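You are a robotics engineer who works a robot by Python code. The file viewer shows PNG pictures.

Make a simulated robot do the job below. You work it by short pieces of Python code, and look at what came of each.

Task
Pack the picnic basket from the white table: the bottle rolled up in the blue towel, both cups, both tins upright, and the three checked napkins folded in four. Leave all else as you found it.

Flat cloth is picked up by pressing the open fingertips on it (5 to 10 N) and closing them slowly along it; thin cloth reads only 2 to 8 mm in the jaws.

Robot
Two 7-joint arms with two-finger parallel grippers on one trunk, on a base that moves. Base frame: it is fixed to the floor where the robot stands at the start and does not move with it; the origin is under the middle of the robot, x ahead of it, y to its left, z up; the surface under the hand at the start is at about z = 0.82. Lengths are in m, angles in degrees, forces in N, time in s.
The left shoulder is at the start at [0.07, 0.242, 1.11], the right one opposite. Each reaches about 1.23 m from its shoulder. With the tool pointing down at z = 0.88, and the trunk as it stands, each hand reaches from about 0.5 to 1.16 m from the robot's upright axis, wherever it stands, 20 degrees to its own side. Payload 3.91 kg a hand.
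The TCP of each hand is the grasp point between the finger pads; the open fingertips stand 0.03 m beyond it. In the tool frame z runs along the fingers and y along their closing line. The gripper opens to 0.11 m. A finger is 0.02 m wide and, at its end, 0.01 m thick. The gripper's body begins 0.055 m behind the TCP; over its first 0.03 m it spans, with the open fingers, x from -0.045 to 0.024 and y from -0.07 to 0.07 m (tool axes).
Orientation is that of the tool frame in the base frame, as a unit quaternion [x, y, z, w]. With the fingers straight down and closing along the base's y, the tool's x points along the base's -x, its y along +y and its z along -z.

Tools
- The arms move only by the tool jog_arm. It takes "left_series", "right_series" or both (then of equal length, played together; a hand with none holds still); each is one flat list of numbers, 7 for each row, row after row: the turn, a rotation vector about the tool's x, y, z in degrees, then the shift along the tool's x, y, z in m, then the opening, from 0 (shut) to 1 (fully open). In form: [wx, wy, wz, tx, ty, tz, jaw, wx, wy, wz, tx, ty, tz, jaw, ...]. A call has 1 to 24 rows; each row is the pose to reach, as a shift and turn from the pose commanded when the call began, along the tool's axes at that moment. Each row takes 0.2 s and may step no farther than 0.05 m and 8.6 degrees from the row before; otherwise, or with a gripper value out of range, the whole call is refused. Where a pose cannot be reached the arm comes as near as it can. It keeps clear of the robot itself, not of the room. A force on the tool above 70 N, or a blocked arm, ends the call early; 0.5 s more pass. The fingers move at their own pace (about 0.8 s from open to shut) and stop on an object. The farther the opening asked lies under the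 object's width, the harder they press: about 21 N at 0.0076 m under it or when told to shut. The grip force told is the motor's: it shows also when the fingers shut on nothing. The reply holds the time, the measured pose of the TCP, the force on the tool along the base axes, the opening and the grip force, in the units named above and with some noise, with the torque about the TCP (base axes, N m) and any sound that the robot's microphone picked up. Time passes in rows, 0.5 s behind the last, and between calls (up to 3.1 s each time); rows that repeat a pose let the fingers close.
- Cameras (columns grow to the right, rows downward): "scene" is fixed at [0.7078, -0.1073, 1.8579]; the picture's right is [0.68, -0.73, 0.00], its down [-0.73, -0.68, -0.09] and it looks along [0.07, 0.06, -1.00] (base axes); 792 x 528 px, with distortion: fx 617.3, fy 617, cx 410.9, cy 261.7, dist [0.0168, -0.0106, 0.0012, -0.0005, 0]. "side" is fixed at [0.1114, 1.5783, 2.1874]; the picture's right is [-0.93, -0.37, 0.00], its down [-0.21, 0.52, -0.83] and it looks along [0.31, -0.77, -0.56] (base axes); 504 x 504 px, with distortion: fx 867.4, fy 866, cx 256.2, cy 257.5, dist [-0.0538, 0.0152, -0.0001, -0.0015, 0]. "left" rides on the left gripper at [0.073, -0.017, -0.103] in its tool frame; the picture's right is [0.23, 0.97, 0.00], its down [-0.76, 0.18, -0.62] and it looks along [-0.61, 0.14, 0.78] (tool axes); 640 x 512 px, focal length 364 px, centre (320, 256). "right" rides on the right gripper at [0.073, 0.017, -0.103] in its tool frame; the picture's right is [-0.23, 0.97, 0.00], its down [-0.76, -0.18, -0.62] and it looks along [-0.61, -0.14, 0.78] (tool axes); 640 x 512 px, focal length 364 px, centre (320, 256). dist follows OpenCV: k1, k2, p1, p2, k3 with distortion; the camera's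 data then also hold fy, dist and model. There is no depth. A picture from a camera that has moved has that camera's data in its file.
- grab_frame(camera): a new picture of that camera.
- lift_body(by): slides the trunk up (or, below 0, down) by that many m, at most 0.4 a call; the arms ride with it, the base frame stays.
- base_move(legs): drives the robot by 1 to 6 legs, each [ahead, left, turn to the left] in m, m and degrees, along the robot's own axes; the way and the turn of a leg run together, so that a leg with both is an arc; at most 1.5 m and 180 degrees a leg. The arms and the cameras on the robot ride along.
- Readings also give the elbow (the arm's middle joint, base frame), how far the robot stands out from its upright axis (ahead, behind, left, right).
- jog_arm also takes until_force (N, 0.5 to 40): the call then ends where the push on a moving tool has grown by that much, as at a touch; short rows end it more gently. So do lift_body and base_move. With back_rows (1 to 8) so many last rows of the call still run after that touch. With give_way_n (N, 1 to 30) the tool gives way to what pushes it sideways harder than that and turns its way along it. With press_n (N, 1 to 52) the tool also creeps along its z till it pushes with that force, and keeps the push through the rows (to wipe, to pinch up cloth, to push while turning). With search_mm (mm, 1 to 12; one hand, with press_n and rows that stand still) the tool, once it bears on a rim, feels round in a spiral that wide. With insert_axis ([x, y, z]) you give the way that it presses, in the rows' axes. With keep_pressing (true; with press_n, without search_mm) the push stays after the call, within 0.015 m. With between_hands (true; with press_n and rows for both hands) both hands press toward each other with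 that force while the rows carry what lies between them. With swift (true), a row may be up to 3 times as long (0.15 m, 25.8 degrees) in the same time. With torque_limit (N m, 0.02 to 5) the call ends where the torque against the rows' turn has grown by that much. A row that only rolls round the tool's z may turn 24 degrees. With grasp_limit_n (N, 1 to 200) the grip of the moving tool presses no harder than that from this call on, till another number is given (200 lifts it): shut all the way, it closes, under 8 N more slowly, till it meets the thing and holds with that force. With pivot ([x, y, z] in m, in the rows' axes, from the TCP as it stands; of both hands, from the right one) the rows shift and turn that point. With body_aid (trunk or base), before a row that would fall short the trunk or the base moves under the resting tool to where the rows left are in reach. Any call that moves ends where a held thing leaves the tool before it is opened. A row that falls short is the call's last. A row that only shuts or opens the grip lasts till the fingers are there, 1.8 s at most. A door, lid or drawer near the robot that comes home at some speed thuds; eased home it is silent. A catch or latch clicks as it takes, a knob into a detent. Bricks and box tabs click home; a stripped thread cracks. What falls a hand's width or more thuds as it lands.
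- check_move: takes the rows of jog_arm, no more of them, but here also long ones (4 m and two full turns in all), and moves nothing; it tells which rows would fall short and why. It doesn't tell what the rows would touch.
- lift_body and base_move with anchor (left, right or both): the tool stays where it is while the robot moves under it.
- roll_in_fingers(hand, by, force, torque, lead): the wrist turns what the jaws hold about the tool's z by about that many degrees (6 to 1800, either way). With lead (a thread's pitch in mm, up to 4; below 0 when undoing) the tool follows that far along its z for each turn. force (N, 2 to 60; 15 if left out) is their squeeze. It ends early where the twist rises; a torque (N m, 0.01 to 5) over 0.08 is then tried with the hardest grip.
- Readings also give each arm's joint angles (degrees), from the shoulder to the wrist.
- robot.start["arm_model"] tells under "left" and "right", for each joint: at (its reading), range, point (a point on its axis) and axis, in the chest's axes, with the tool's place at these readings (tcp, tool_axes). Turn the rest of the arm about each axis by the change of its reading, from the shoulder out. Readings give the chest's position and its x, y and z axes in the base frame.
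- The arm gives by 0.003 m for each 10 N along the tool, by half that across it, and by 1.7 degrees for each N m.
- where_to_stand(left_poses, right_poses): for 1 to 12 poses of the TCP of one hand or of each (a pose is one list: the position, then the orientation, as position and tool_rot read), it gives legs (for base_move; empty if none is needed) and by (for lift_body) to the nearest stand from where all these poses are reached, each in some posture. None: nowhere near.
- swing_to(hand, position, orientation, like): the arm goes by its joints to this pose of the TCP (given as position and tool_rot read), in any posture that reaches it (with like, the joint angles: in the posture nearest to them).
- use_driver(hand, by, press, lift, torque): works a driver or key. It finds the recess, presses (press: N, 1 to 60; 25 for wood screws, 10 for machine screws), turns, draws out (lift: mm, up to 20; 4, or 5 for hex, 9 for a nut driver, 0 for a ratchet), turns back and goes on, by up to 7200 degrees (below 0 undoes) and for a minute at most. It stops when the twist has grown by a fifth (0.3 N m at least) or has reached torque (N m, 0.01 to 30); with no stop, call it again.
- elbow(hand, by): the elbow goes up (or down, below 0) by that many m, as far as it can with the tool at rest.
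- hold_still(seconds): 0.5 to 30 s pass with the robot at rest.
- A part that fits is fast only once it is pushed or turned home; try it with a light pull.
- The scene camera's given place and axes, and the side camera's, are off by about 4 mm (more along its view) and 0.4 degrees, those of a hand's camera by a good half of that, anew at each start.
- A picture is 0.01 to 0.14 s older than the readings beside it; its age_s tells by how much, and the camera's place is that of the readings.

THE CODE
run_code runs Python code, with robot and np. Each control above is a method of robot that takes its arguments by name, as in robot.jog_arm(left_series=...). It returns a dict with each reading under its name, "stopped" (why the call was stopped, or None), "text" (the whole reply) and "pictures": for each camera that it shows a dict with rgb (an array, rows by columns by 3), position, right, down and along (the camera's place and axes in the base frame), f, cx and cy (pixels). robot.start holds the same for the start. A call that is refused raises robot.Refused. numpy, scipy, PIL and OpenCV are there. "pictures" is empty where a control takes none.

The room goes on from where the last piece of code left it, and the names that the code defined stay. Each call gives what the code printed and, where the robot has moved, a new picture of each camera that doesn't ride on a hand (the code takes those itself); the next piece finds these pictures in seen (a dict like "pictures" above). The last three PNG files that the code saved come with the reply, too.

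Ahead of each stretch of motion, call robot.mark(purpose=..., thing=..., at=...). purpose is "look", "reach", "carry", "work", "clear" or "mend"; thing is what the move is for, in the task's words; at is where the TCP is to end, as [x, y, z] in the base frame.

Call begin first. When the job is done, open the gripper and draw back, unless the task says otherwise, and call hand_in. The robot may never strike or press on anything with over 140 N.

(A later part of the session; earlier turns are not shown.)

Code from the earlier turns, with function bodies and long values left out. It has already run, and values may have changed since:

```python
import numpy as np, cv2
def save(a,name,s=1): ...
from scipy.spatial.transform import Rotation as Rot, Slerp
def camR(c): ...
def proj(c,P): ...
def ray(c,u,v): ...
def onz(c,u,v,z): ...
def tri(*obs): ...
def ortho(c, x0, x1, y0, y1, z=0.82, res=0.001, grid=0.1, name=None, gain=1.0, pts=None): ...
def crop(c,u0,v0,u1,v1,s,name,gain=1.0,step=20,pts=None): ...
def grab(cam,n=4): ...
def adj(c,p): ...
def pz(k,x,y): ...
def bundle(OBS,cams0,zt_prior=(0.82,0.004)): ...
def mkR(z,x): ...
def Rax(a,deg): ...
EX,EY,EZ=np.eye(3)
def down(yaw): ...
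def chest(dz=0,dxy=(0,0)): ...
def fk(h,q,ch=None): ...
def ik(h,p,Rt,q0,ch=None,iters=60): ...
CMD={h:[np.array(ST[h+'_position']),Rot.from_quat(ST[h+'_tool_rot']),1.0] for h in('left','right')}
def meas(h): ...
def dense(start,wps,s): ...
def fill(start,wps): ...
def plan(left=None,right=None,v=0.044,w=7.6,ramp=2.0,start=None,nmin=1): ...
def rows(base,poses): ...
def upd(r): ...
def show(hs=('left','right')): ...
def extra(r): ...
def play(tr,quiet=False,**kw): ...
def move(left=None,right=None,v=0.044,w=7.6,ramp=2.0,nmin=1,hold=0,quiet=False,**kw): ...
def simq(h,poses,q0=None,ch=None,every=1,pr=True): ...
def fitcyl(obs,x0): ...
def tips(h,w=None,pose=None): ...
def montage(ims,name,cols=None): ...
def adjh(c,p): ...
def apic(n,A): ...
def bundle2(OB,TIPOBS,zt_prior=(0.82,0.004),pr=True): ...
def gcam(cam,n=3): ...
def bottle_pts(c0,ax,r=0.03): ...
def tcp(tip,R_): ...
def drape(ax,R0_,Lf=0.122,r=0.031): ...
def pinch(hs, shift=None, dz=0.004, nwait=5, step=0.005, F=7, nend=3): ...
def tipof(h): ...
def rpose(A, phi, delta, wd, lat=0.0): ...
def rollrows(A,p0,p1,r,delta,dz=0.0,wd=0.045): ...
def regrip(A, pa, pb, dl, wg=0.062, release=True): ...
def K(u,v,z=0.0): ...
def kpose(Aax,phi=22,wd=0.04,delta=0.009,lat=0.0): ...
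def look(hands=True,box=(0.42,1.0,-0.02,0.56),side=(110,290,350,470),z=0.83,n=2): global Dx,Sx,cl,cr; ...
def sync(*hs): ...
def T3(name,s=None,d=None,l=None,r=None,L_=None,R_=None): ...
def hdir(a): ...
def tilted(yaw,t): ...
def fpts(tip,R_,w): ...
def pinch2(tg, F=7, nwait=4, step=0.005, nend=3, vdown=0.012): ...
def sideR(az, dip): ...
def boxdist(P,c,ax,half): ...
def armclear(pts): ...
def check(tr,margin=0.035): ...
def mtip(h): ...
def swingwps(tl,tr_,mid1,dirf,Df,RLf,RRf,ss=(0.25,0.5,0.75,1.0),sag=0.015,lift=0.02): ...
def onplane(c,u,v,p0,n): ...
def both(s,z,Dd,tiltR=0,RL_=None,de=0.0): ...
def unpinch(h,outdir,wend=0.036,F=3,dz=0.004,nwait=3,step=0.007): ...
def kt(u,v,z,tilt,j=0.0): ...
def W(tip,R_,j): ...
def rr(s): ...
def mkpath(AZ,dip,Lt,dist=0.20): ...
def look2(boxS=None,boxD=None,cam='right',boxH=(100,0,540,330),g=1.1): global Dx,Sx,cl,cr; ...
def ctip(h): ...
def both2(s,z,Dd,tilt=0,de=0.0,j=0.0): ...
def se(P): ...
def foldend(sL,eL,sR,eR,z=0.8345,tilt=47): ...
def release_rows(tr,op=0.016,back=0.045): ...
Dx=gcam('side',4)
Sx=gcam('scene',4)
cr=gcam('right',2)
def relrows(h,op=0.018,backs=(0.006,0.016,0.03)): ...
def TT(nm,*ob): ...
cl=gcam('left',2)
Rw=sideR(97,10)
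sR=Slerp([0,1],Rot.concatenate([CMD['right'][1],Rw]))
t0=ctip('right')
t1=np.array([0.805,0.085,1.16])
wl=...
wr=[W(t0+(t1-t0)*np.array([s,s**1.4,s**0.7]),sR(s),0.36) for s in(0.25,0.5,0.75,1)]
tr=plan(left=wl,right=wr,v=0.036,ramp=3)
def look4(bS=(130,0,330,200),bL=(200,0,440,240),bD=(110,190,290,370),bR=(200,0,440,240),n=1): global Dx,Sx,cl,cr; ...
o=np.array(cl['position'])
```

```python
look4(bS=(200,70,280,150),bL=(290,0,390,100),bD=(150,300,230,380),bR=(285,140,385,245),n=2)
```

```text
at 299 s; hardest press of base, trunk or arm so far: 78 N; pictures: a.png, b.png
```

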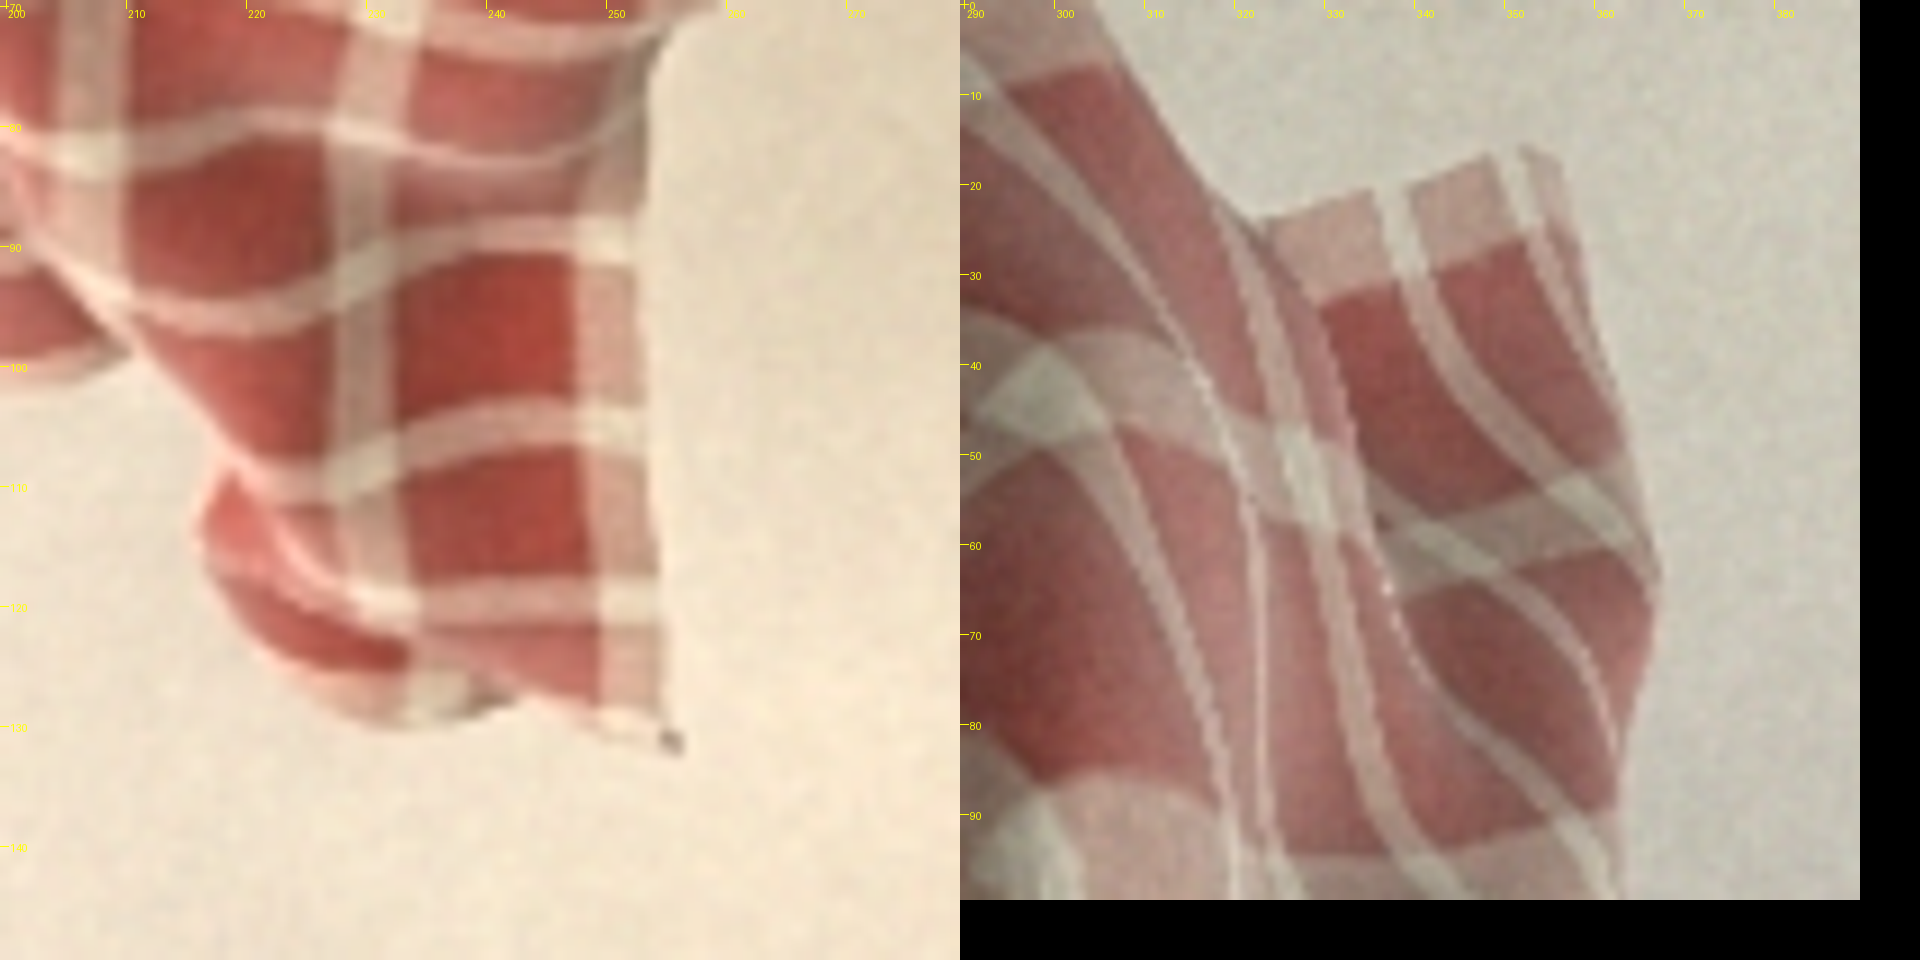

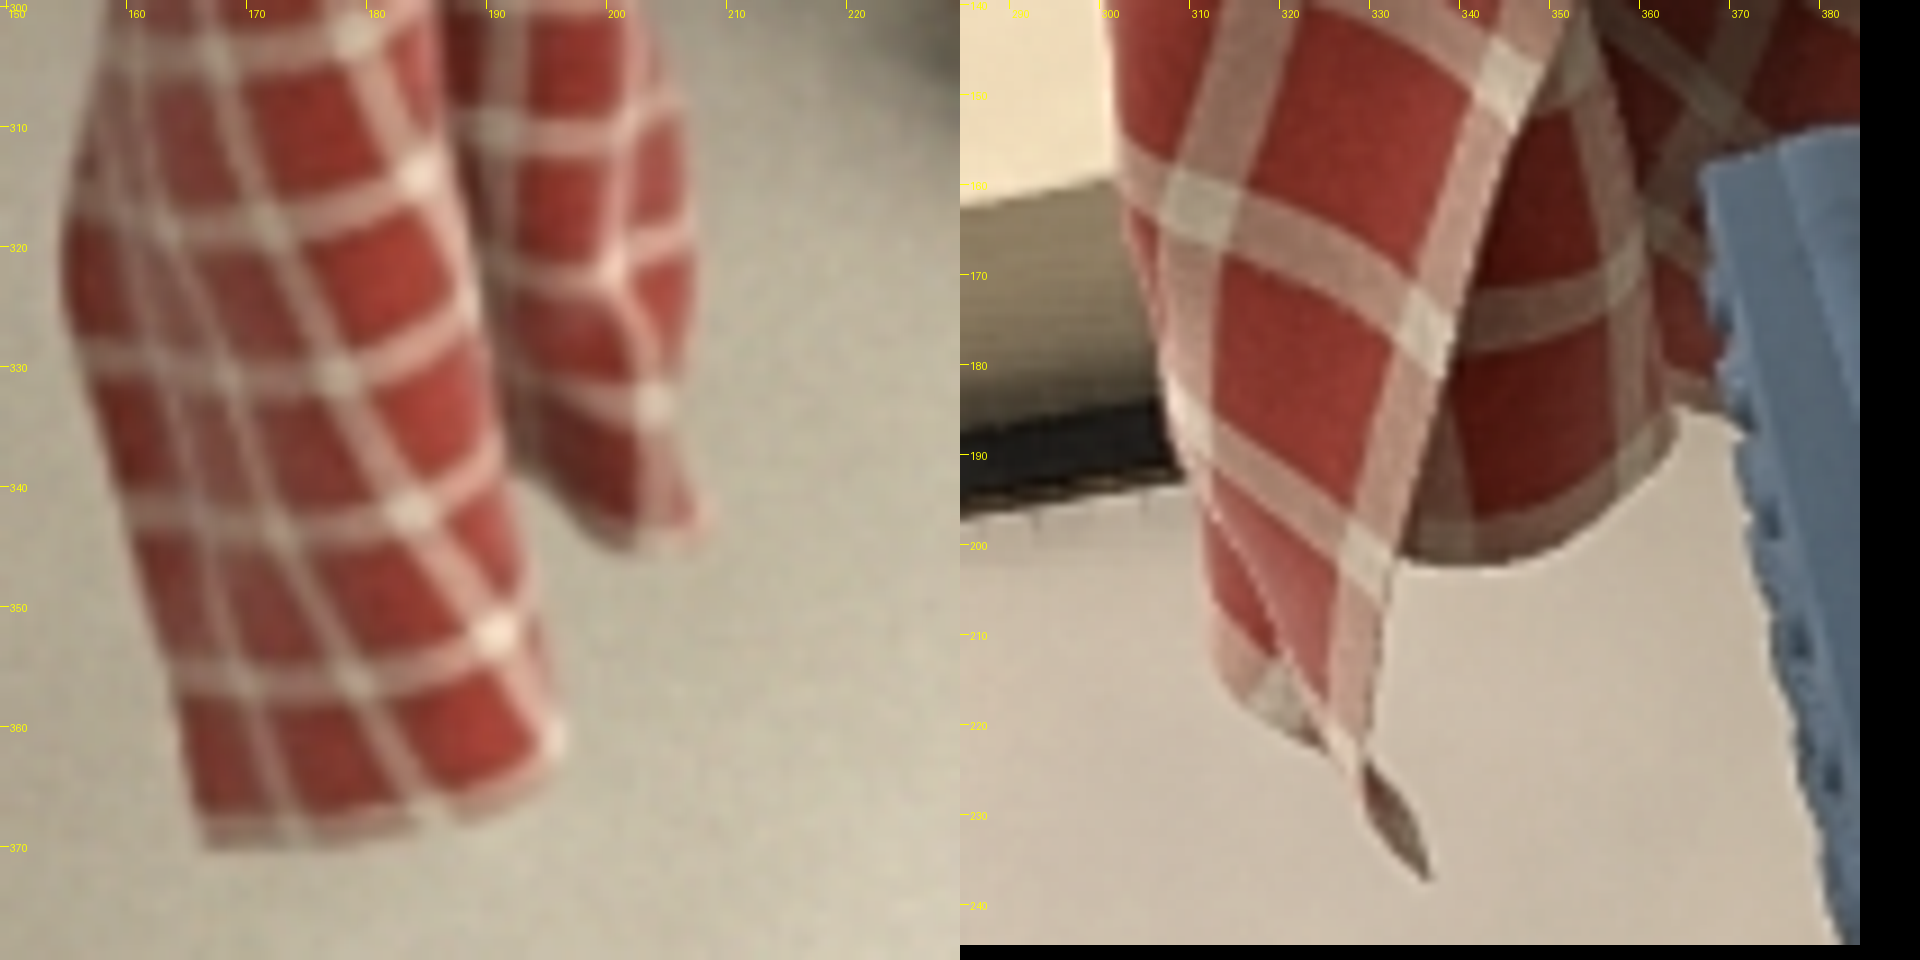

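```python
R1=T3('tip',s=(256,132),r=(337,237.5))
T3('ear base',s=(254.5,130),r=(329.5,226))
T3('side s1',s=(254.3,119.5),r=(332.3,204),l=(352,16))
T3('side s2',s=(253.5,105.5),r=(339,179),l=(337,20))
T3('side s3',s=(252.7,89.5),r=(347.5,151.5))
T3('x11',s=(231,119.5),r=(310,187),l=(362,58))
T3('x12',s=(230,108),r=(311.5,163),l=(360,57))
T3('bot s1',s=(236,129),r=(318,219.5))
T3('bot s2',s=(217,117),d=(203,345))
print(proj(Dx,R1))
```

```text
tip [0.7641 0.2503 0.9597] [[0.0, -0.0], [-0.1, 0.0]]
ear base [0.7623 0.2425 0.9872] [[-0.1, 0.6], [0.7, -0.5]]
side s1 [0.7711 0.2388 1.0208] [[0.4, 0.9], [-1.1, 0.6], [-0.3, -0.6]]
side s2 [0.7829 0.2433 1.046 ] [[0.2, 0.5], [0.1, 0.5], [0.4, -0.4]]
side s3 [0.7952 0.2489 1.0705] [[-0.2, 0.6], [0.8, -0.5]]
x11 [0.7491 0.2628 1.0253] [[-0.7, -0.1], [1.6, -0.6], [1.6, -0.1]]
x12 [0.7575 0.2594 1.0569] [[-0.2, 0.8], [-0.5, -0.1], [0.6, -0.6]]
bot s1 [0.7453 0.2679 0.9751] [[-0.2, 1.1], [1.1, -0.8]]
bot s2 [0.7419 0.2976 0.9857] [[0.4, -1.0], [0.7, 0.1]]
[203.9283 338.8013]
at 299 s; hardest press of base, trunk or arm so far: 78 N; pictures: none, as the robot has not moved
```

```python
Lt=np.array([0.80,0.24,1.42]); ROT=-14
R1e=Lt+Rax(EZ,ROT).apply(R1-mtip('left')); print(R1e)
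Rw=sideR(115,-8); t0=ctip('right'); t1=R1e+EZ*0.012-hdir(115)*0.055
sR=Slerp([0,1],Rot.concatenate([CMD['right'][1],Rw])); l0=ctip('left')
wl=[W(l0+(Lt-l0)*s,down(97+ROT*s),0.0) for s in(0.5,1)]
wr=[W(t0+(t1-t0)*s**1.6,sR(s),0.36) for s in(0.5,1)]
tr=plan(left=wl,right=wr,v=0.022,ramp=4)
check(tr); simq('right',tr['right'],every=4)
robot.mark(purpose='reach',thing='red checked napkin',at=list(map(float,tr['right'][-1][0])))
r=play(tr)
```

```text
[0.7715 0.2107 1.1257]
12 rows; every row is in reach  [left: clear 0.157 from table at row 0, lowest elbow 1.38, end q[ 136.   31. -108.   68.  -56.  111.  -60.]] [right: clear 0.067 from basket at row 11, lowest elbow 1.09, end q[ 87.  24. -86.  81.   5.  59. -92.]]
0 [0.809 0.056 1.165] e0.0000 [101.  35. -97.  92.  -5.  42. -80.] el [ 0.52 -0.52  1.19] wr [ 0.83 -0.13  1.2 ]
4 [0.81  0.073 1.157] e0.0000 [ 96.  33. -92.  89.  -1.  48. -85.] el [ 0.54 -0.5   1.15] wr [ 0.85 -0.11  1.17]
8 [0.808 0.116 1.14 ] e0.0000 [ 89.  27. -87.  83.   4.  56. -90.] el [ 0.57 -0.45  1.1 ] wr [ 0.88 -0.06  1.12]
11 [0.807 0.134 1.134] e0.0000 [ 87.  24. -86.  81.   5.  59. -92.] el [ 0.58 -0.43  1.09] wr [ 0.89 -0.04  1.11]
t=302.3 rows=12 stopped=None :: left joints allow a turn about the tool's z of: [110.0, -240.0] | right joints allow a turn about the tool's z of: [300.0, -120.0] | hardest press of base, trunk or arm so far: 78 N | stops so far: 1
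 left: p[0.7998 0.2399 1.4485] dcmd[-0.2 -0.1 -1.5]mm dR0.3 F[-0.2, 0.3, -0.2] T[-0.03, -0.02, 0.03] w0.0019 g21.6 q[139.0, 31.4, -111.7, 70.3, -53.9, 109.0, -59.7] el[0.395, 0.495, 1.461]
 right: p[0.8062 0.1347 1.1352] dcmd[-1.0991  0.7591  1.6415]mm dR0.3 F[0.5, 1.3, 1.2] T[-0.03, -0.11, 0.01] w0.0389 g0.0 q[87.6, 25.0, -85.3, 82.7, 4.7, 57.6, -91.9] el[0.575, -0.437, 1.09]
at 302 s; hardest press of base, trunk or arm so far: 78 N; pictures: scene, side
```

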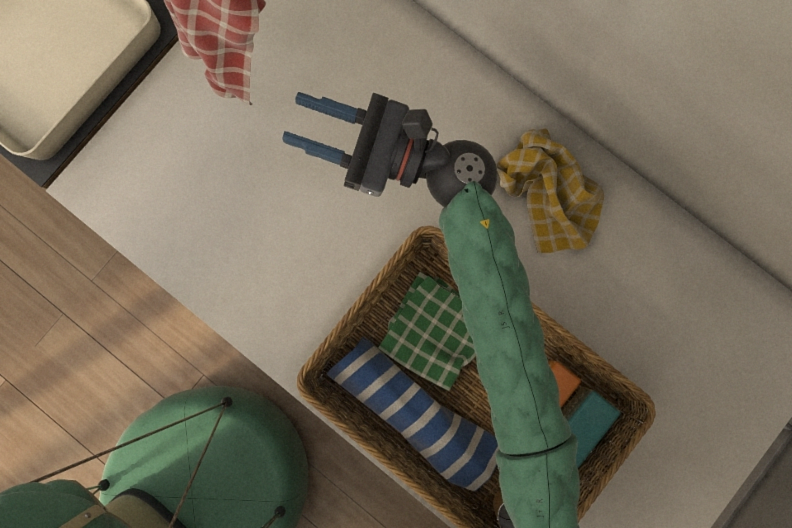

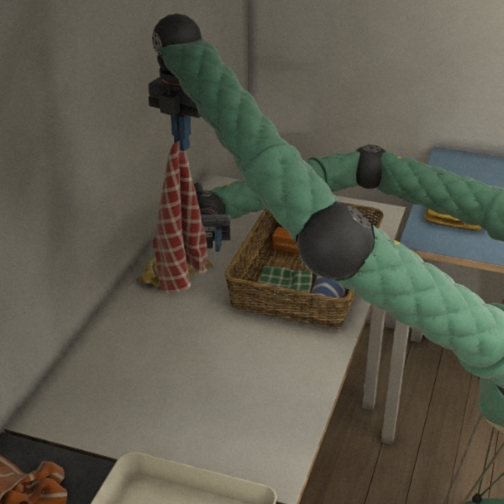

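```python
ps=proj(Sx,R1e); pd=proj(Dx,R1e); print(ps,pd)
def box(p,w,W_=10000,H_=10000): 
    x0=int(max(0,p[0]-w/2)); y0=int(max(0,p[1]-w/2)); return (x0,y0,x0+w,y0+w)
look4(bS=box(ps+(-10,-10),100),bL=(260,0,420,160),bD=box(pd+(0,-10),90),bR=(240,20,420,220),n=1)
print([proj(c,R1e) for c in (Sx,cl,Dx,cr)])
```

```text
[250.3181 107.4908] [205.9833 266.9988]
[array([250.3181, 107.4908]), array([348.2867,  25.6918]), array([205.9833, 266.9988]), array([330.8588, 177.5985])]
at 304 s; hardest press of base, trunk or arm so far: 78 N; pictures: a.png, b.png
```

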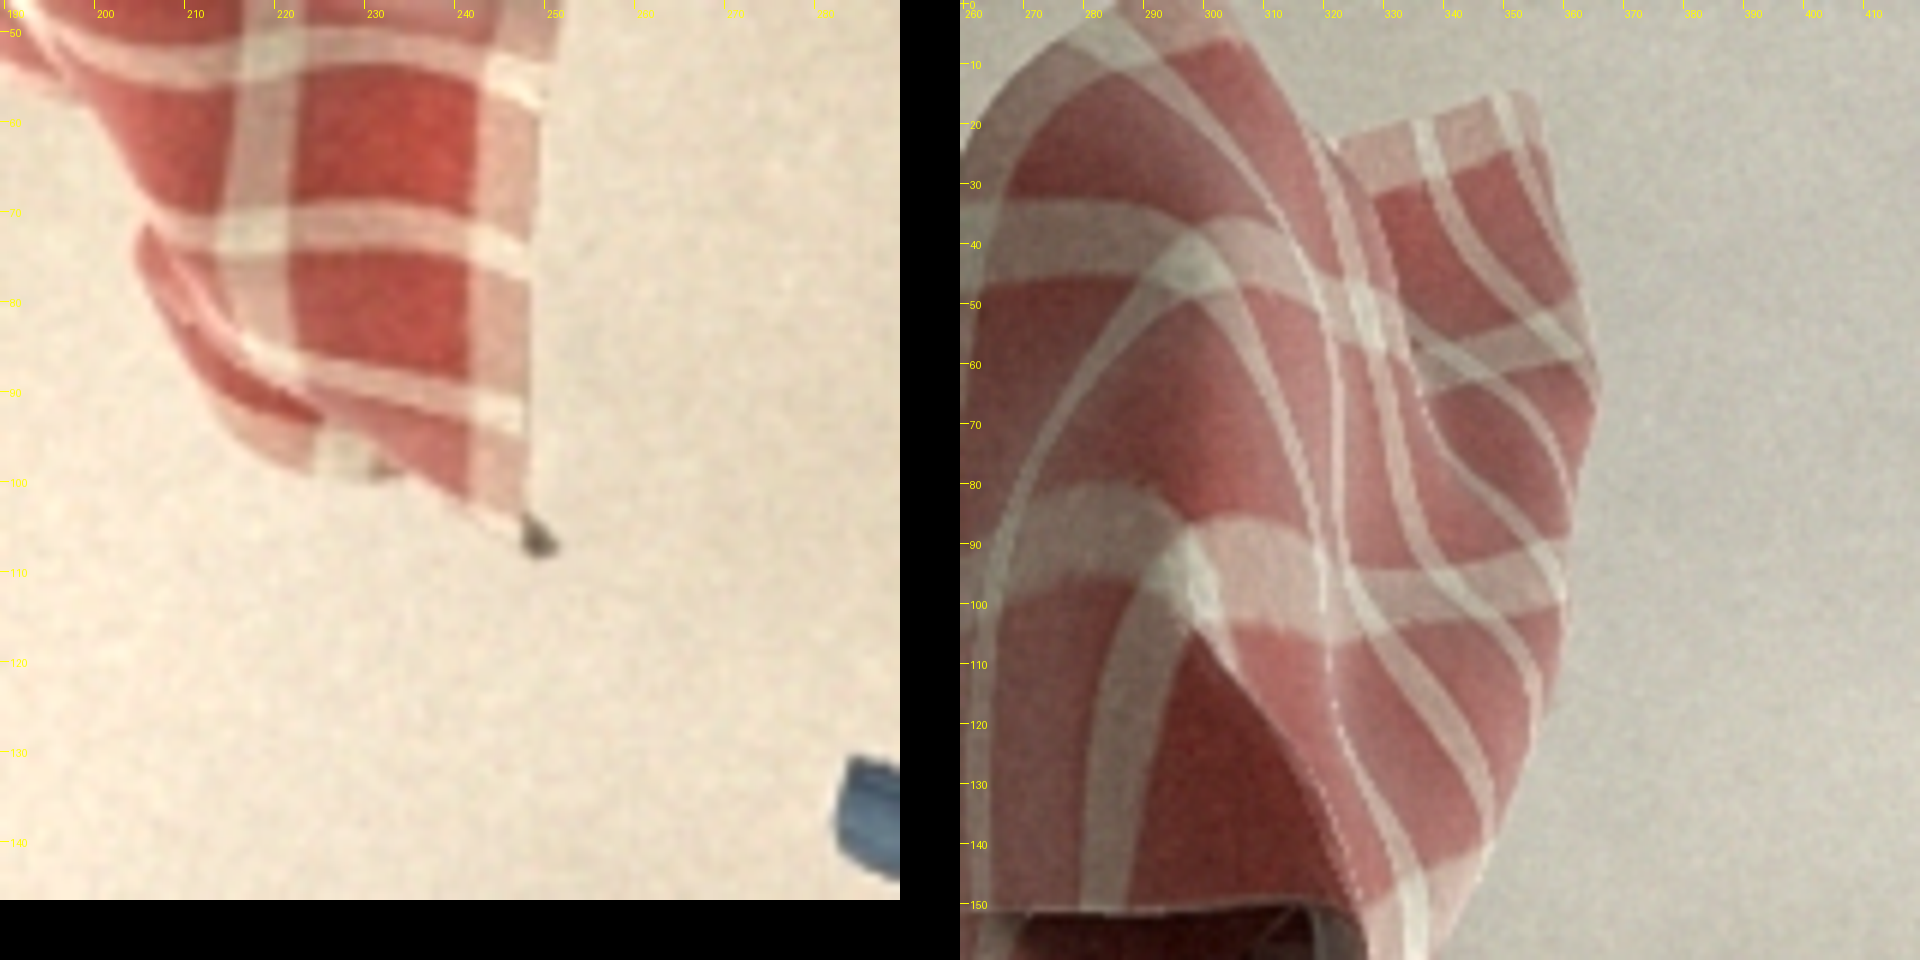

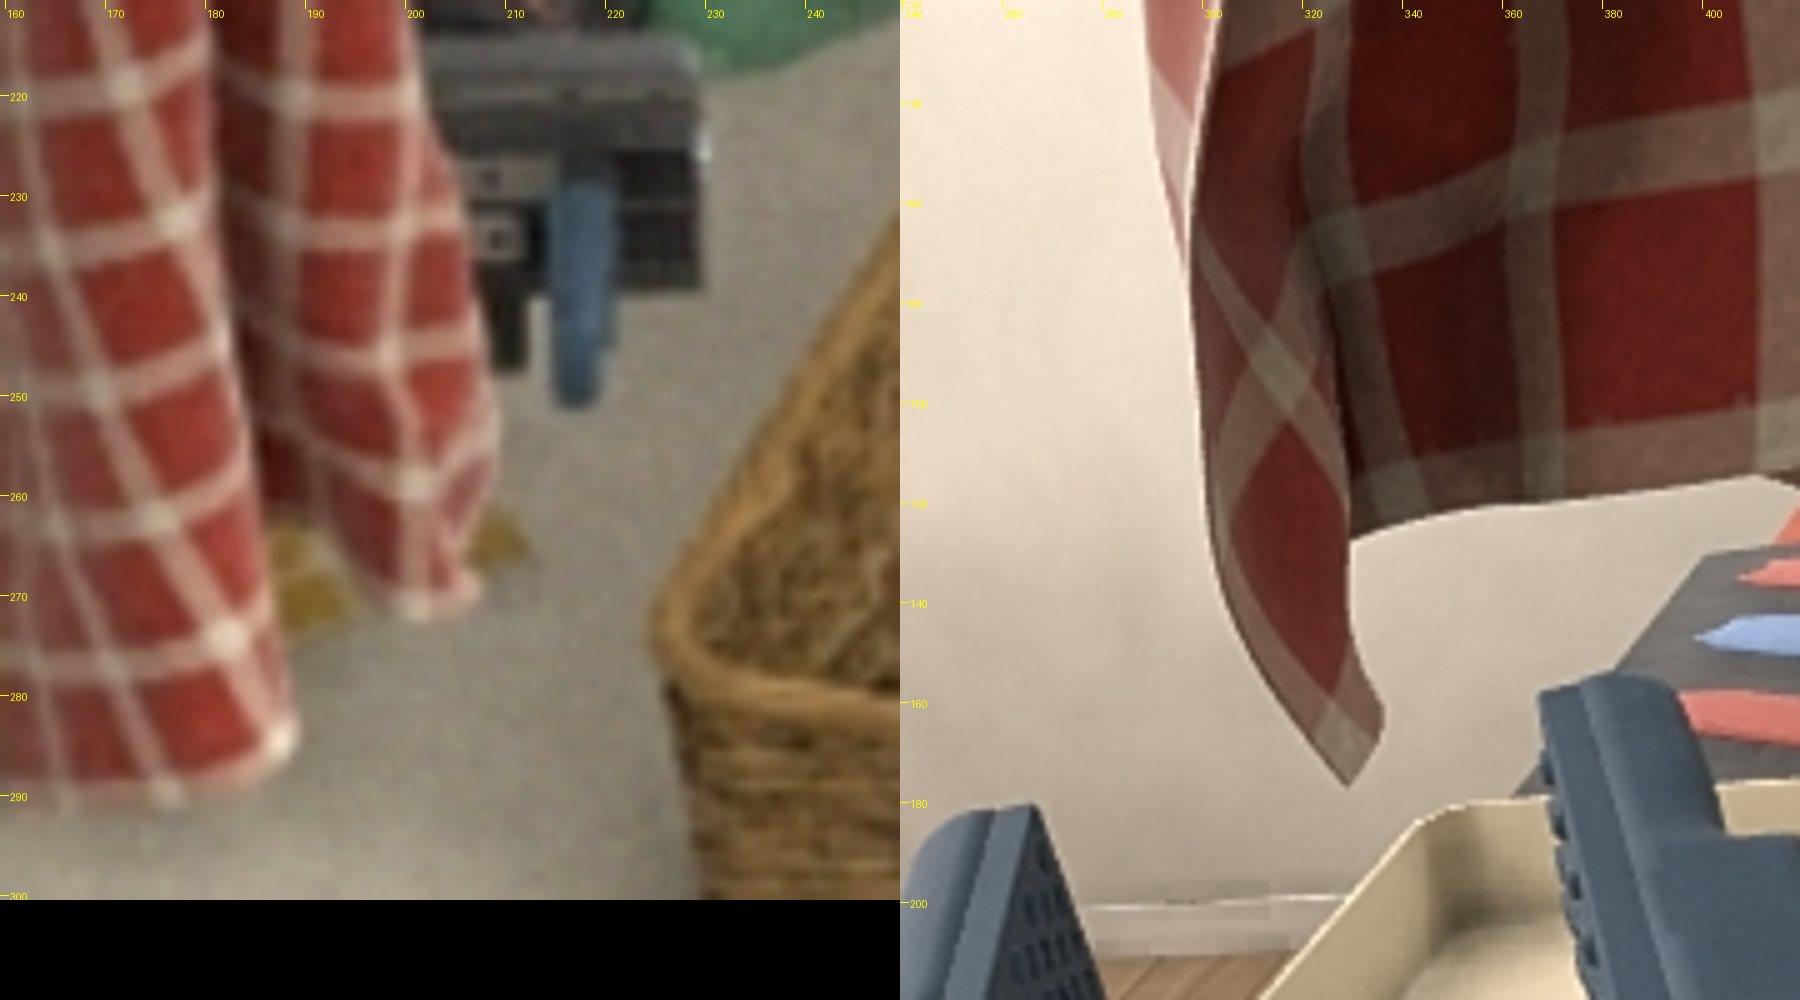

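```python
R1=T3('tip',s=(251,108),r=(329.3,177))
A=T3('side s1',s=(247.5,104),r=(301.5,125))
B=T3('bot s1',s=(228,98),r=(329.5,125),d=(201.5,271))
C=T3('inner',r=(315,92),d=(200.5,259))
a=(A-R1)/np.linalg.norm(A-R1); b=(B-R1)/np.linalg.norm(B-R1); print(a,b,np.linalg.norm(A-R1),np.linalg.norm(B-R1),np.degrees(np.arccos(a@b)))
n=np.cross(a,b); n/=np.linalg.norm(n); print(n, R1+0.013*a+0.024*b, mtip('right'))
```

```text
tip [0.7715 0.2092 1.1267] [[-0.0, 0.0], [0.0, -0.1]]
side s1 [0.7684 0.201  1.1584] [[-0.1, 1.2], [2.3, -1.6]]
bot s1 [0.7632 0.2383 1.1415] [[-2.6, -5.2], [2.4, -2.3], [3.2, 11.0]]
inner [0.7637 0.2388 1.1672] [[2.7, -0.3], [9.6, -1.7]]
[-0.0931 -0.251   0.9635] [-0.2464  0.8643  0.4385] 0.03286974616520091 0.03368389377135262 76.78998404781423
[-0.9684 -0.202  -0.1462] [0.7644 0.2267 1.1498] [0.7936 0.1616 1.1394]
at 304 s; hardest press of base, trunk or arm so far: 78 N; pictures: none, as the robot has not moved
```

```python
def flatgrasp(h,tipg,Rg,pre=0.04,op=0.32,v=0.022,Rm=None):
    ax=Rg.apply([0,0,1]); Rm=Rm or Slerp([0,1],Rot.concatenate([CMD[h][1],Rg]))(0.75)
    off=CMD[h][0]-meas(h)[0]; off=off if np.linalg.norm(off)<0.004 else off*0
    tr=plan(**{h:[W(tipg+off-ax*pre,Rm,op+0.02),W(tipg+off,Rg,op)]},v=v)
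    tr[h]+=[[tr[h][-1][0],Rg,0.0]]*3
    return tr
Rg=sideR(109,-15); tipg=np.array([0.7645,0.2265,1.1490])
tr=flatgrasp('right',tipg,Rg)
check(tr)
robot.mark(purpose='reach',thing='red checked napkin',at=list(map(float,tcp(tipg,Rg))))
r=play(tr)
look4(bS=(190,40,290,140),bL=(260,0,420,160),bD=(160,215,250,305),bR=(220,20,440,260),n=1)
```

```text
9 rows; every row is in reach  [right: clear 0.028 from basket at row 4, lowest elbow 1.05, end q[ 83.  22. -81.  87.   8.  45. -97.]]
Traceback (most recent call last):
  File "code113", line 10, in <module>
    check(tr)
    ~~~~~^^^^
  File "code48", line 25, in check
    if not ok: raise RuntimeError('check failed')
               ^^^^^^^^^^^^^^^^^^^^^^^^^^^^^^^^^^
RuntimeError: check failed
at 304 s; hardest press of base, trunk or arm so far: 78 N; pictures: scene, side
```

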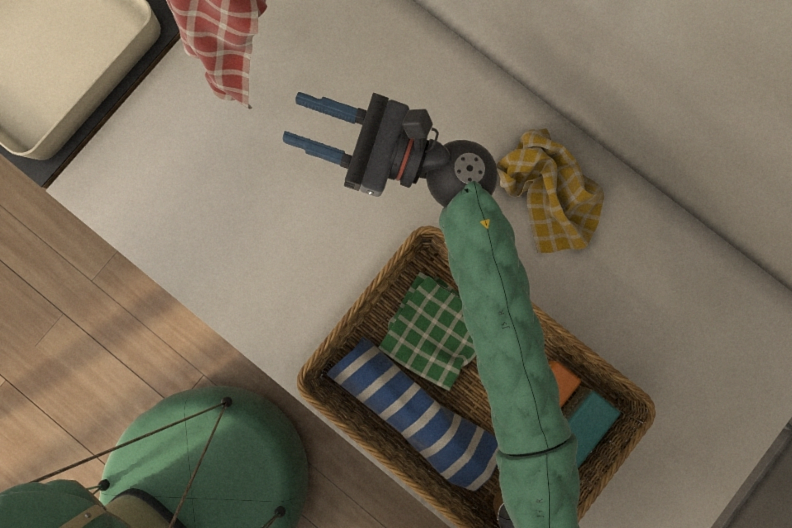

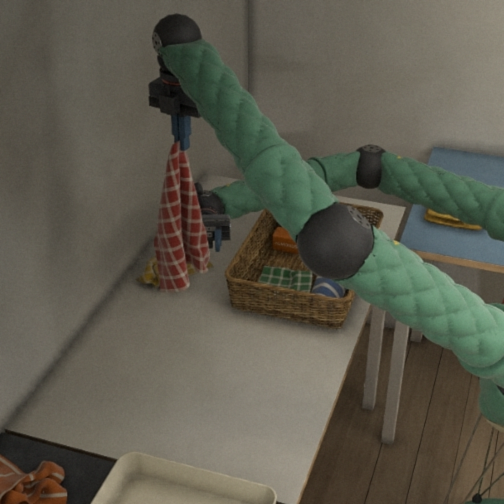

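```python
Rg=sideR(111,-8); tipg=np.array([0.7645,0.2260,1.1490])
tr=flatgrasp('right',tipg,Rg)
check(tr)
robot.mark(purpose='reach',thing='red checked napkin',at=list(map(float,tcp(tipg,Rg))))
r=play(tr)
look4(bS=(190,40,290,140),bL=(260,0,420,160),bD=(160,215,250,305),bR=(220,20,440,260),n=1)
```

```text
9 rows; every row is in reach  [right: clear 0.068 from basket at row 1, lowest elbow 1.09, end q[ 87.  22. -85.  85.   5.  48. -93.]]
t=306.3 rows=9 stopped=None :: right joints allow a turn about the tool's z of: [300.0, -120.0] | hardest press of base, trunk or arm so far: 78 N | stops so far: 1
 right: p[0.775  0.1976 1.1446] dcmd[-1.2455  0.094   1.4167]mm dR0.2 F[0.4, 1.6, 0.8] T[0.02, -0.09, 0.01] w0.0019 g20.5 q[88.2, 22.3, -85.2, 87.1, 5.2, 46.4, -92.8] el[0.584, -0.414, 1.094]
at 306 s; hardest press of base, trunk or arm so far: 78 N; pictures: scene, side, a.png, b.png
```

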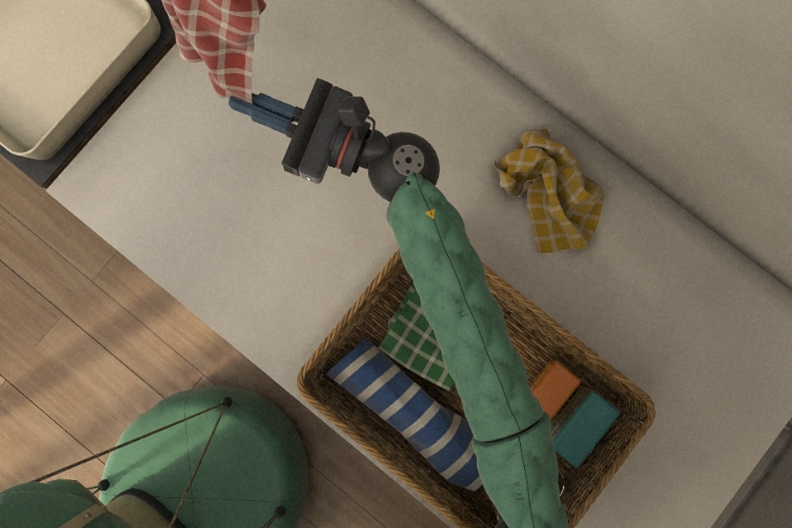

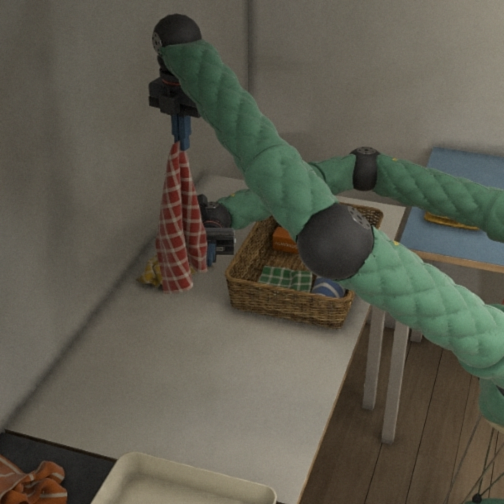

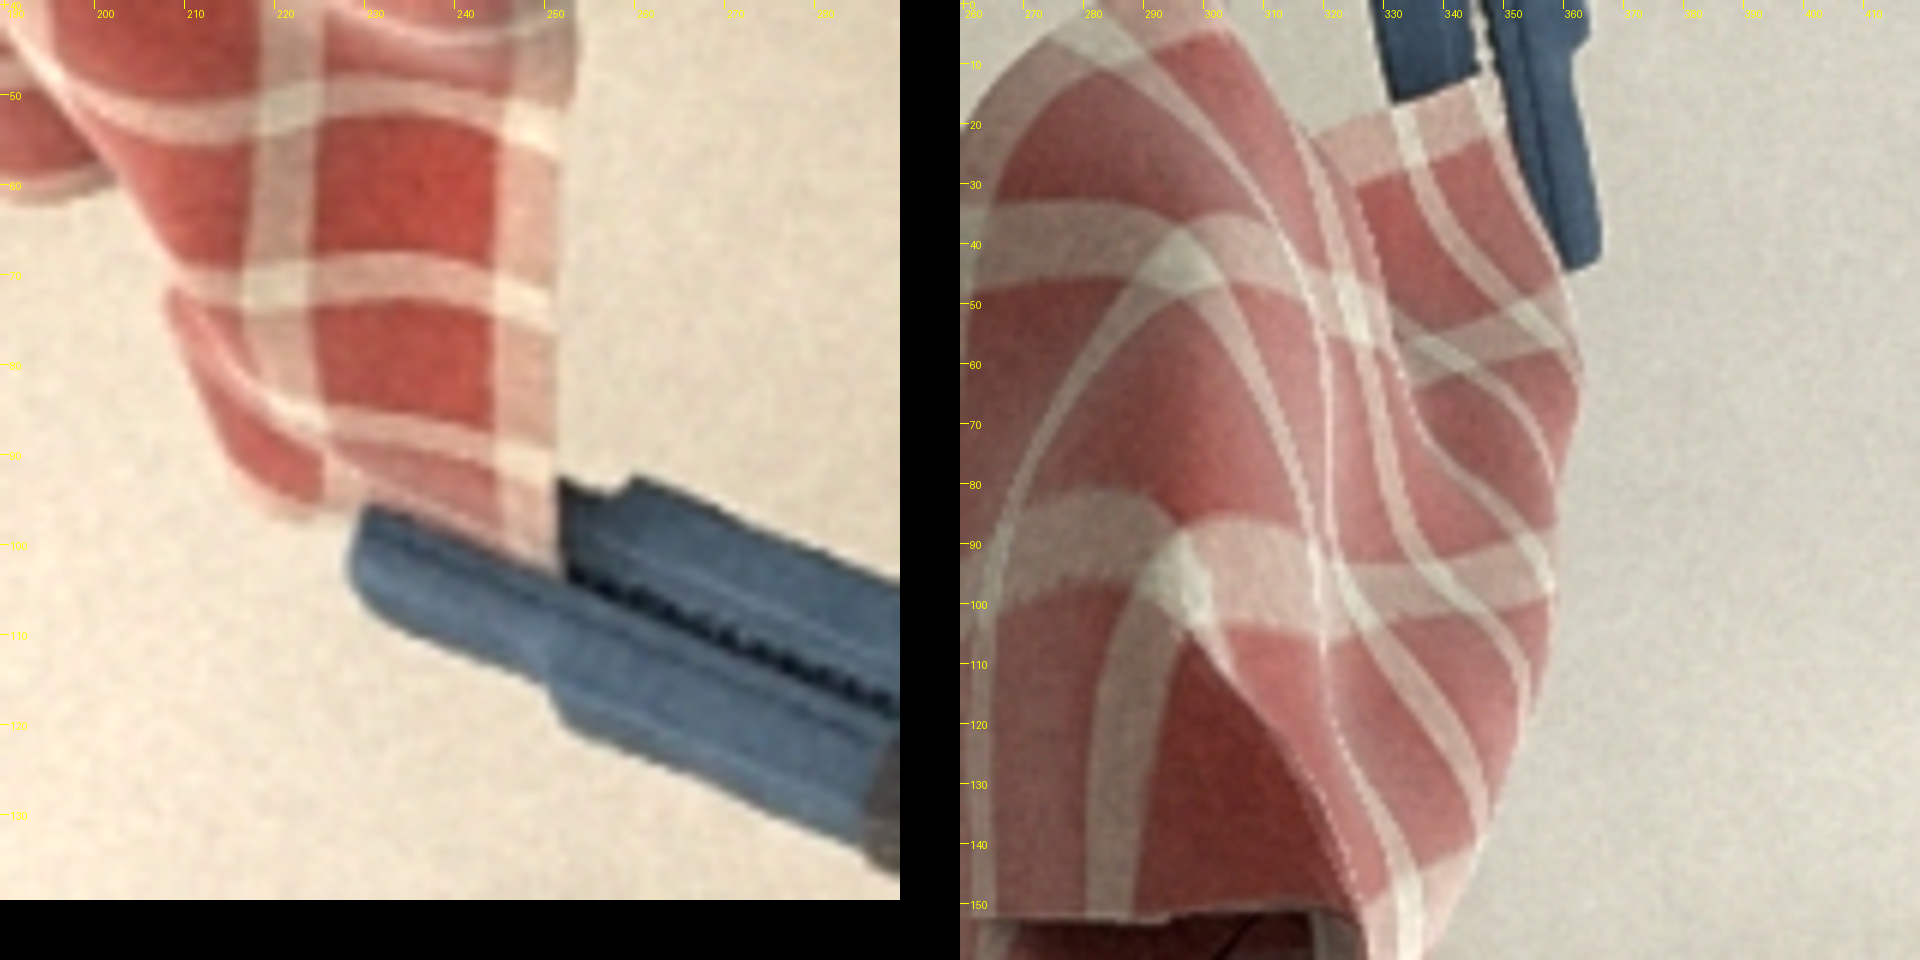

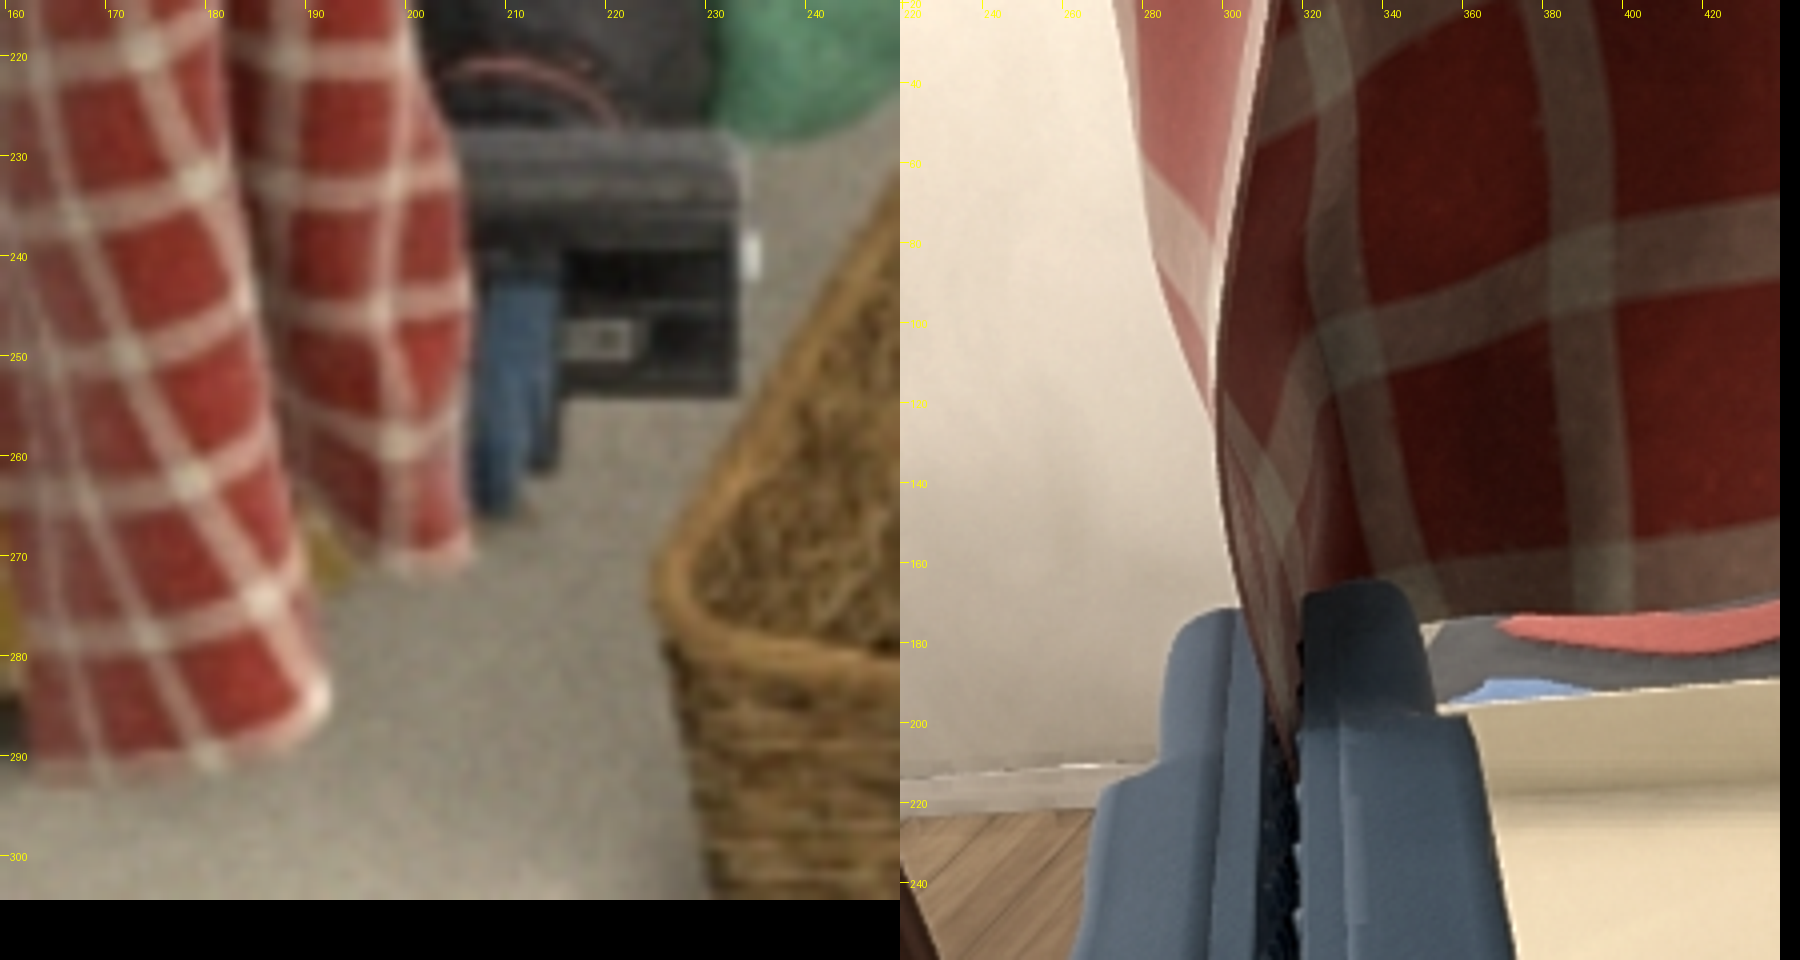

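```python
l0=ctip('left'); r0=ctip('right')
Rt=np.array([0.795,0.15,1.35]); Lw=Rt+hdir(100)*0.19-EZ*0.235
RLw=sideR(-80,8); sL=Slerp([0,1],Rot.concatenate([CMD['left'][1],RLw]))
wr=[W((0.772,0.185,1.175),sideR(109,12),0.0),W((0.783,0.145,1.235),sideR(105,36),0.0),W((0.792,0.14,1.30),sideR(102,56),0.0),W((0.795,0.147,1.34),sideR(100,67),0.0),W(Rt,sideR(100,70),0.0)]
wl=[W((0.79,0.29,1.405),sL(0.15),0.0),W((0.775,0.355,1.34),sL(0.38),0.0),W((0.765,0.365,1.255),sL(0.6),0.0),W((0.762,0.365,1.18),sL(0.82),0.36),W(Lw,RLw,0.36)]
for a,b in zip(wl,wr): print(np.linalg.norm(a[0]+a[1].apply([0,0,.03])-b[0]-b[1].apply([0,0,.03])).round(3))
tr=plan(left=wl,right=wr,v=0.034,w=6.5,ramp=3)
check(tr); simq('left',tr['left'],every=3); simq('right',tr['right'],every=3)
```

```text
0.253
0.235
0.231
0.272
0.302
19 rows; every row is in reach  [left: clear 0.147 from tray at row 18, lowest elbow 1.14, end q[ 103.   73. -101.  101.   -6.   53.  -84.]] [right: clear 0.077 from basket at row 0, lowest elbow 1.10, end q[ 137.    7. -120.   65.  -23.   82.  -54.]]
0 [0.8   0.243 1.45 ] e0.0000 [ 138.   31. -112.   68.  -54.  109.  -61.] el [0.41 0.49 1.45] wr [0.8  0.24 1.64]
3 [0.792 0.283 1.44 ] e0.0000 [ 137.   37. -110.   71.  -50.  106.  -59.] el [0.39 0.54 1.43] wr [0.79 0.31 1.63]
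6 [0.781 0.344 1.402] e0.0000 [ 135.   47. -108.   76.  -45.   99.  -58.] el [0.36 0.61 1.38] wr [0.78 0.42 1.58]
9 [0.769 0.379 1.334] e0.0000 [ 130.   57. -106.   84.  -39.   88.  -58.] el [0.33 0.68 1.31] wr [0.76 0.5  1.48]
12 [0.761 0.39  1.247] e0.0000 [ 121.   66. -105.   92.  -31.   73.  -62.] el [0.29 0.72 1.23] wr [0.74 0.54 1.36]
15 [0.757 0.387 1.163] e0.0000 [ 110.   72. -103.   98.  -16.   59.  -74.] el [0.27 0.75 1.17] wr [0.73 0.57 1.22]
18 [0.757 0.366 1.119] e0.0000 [ 103.   73. -101.  101.   -6.   53.  -84.] el [0.26 0.75 1.14] wr [0.72 0.55 1.15]
0 [0.776 0.195 1.145] e0.0000 [ 88.  22. -86.  86.   5.  48. -92.] el [ 0.59 -0.41  1.1 ] wr [0.84 0.02 1.12]
3 [0.78  0.166 1.171] e0.0000 [100.  25. -94.  86.  -1.  49. -83.] el [ 0.57 -0.43  1.19] wr [ 0.84 -0.01  1.2 ]
6 [0.786 0.131 1.219] e0.0000 [ 114.   25. -105.   85.   -9.   53.  -72.] el [ 0.54 -0.43  1.31] wr [ 0.84 -0.03  1.3 ]
9 [0.792 0.122 1.28 ] e0.0000 [ 126.   20. -113.   80.  -16.   62.  -62.] el [ 0.5  -0.39  1.4 ] wr [ 0.82 -0.01  1.41]
12 [0.796 0.127 1.342] e0.0000 [ 134.   12. -118.   72.  -21.   74.  -56.] el [ 0.47 -0.32  1.47] wr [0.81 0.03 1.51]
15 [0.797 0.138 1.374] e0.0000 [ 137.    7. -120.   66.  -23.   81.  -54.] el [ 0.45 -0.28  1.49] wr [0.81 0.07 1.55]
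18 [0.797 0.14  1.378] e0.0000 [ 137.    7. -120.   65.  -23.   82.  -54.] el [ 0.45 -0.27  1.49] wr [0.81 0.08 1.56]
at 306 s; hardest press of base, trunk or arm so far: 78 N; pictures: scene, side
```

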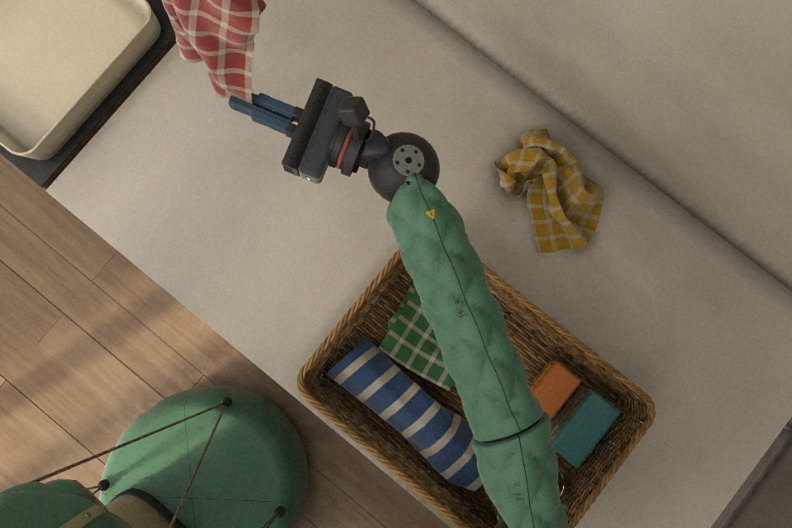

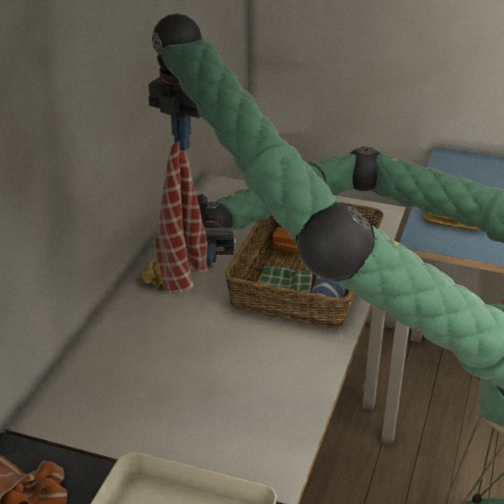

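```python
for i,row in enumerate(tr['left']):
    row[2]=0.0 if i<10 else (0.25 if i==10 else 0.36)
for i in range(8,15):
    a=tr['left'][i]; b=tr['right'][i]; print(i,np.linalg.norm(a[0]+a[1].apply([0,0,.03])-b[0]-b[1].apply([0,0,.03])).round(3),end=' ')
robot.mark(purpose='work',thing='red checked napkin',at=list(map(float,tr['right'][-1][0])))
r=play(tr)
```

```text
8 0.232 9 0.224 10 0.223 11 0.231 12 0.242 13 0.256 14 0.272 t=310.7 rows=19 stopped=None :: left joints allow a turn about the tool's z of: [100.0, -270.0] | right joints allow a turn about the tool's z of: [240.0, -130.0] | hardest press of base, trunk or arm so far: 78 N | stops so far: 1
 left: p[0.7563 0.3677 1.1178] dcmd[-0.5481  1.3298 -1.3752]mm dR0.4 F[0.2, 1.2, -0.4] T[-0.05, -0.02, -0.06] w0.0398 g0.0 q[103.8, 73.3, -101.7, 101.8, -7.0, 52.6, -83.0] el[0.256, 0.75, 1.146]
 right: p[0.7946 0.1395 1.3799] dcmd[-2.1817 -0.3953  1.7092]mm dR0.6 F[-0.1, 0.5, -0.5] T[-0.03, -0.02, 0.0] w0.0019 g20.3 q[138.5, 7.9, -119.4, 66.9, -23.4, 81.1, -53.2] el[0.442, -0.285, 1.5001]
at 311 s; hardest press of base, trunk or arm so far: 78 N; pictures: scene, side
```

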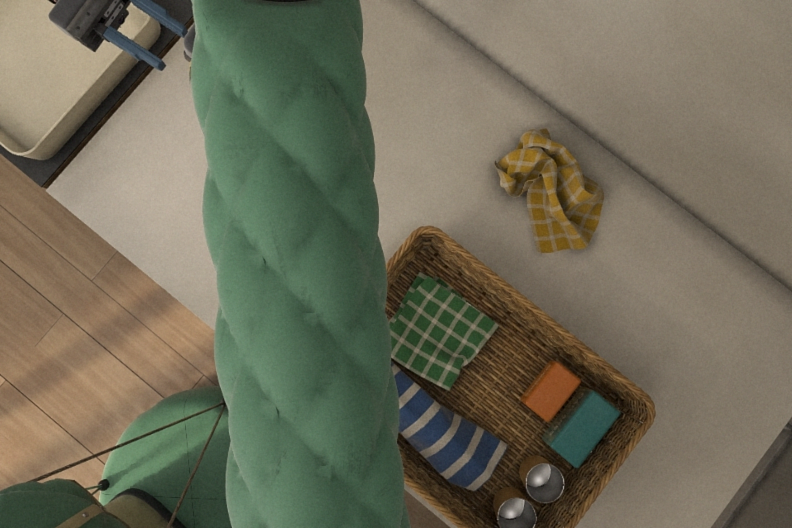

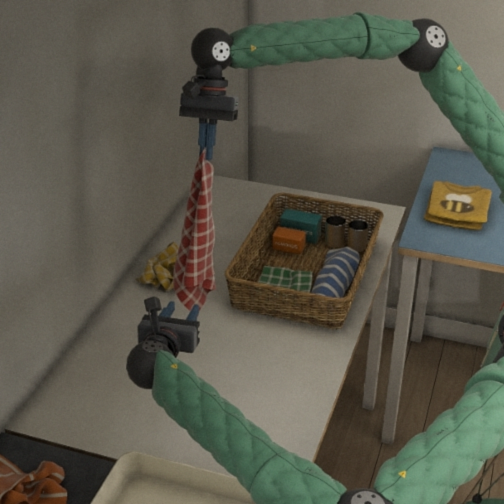

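```python
look4(bS=(130,0,370,240),bL=(200,0,440,240),bD=(110,140,290,320),bR=(200,0,440,240))
```

```text
at 313 s; hardest press of base, trunk or arm so far: 78 N; pictures: a.png, b.png
```

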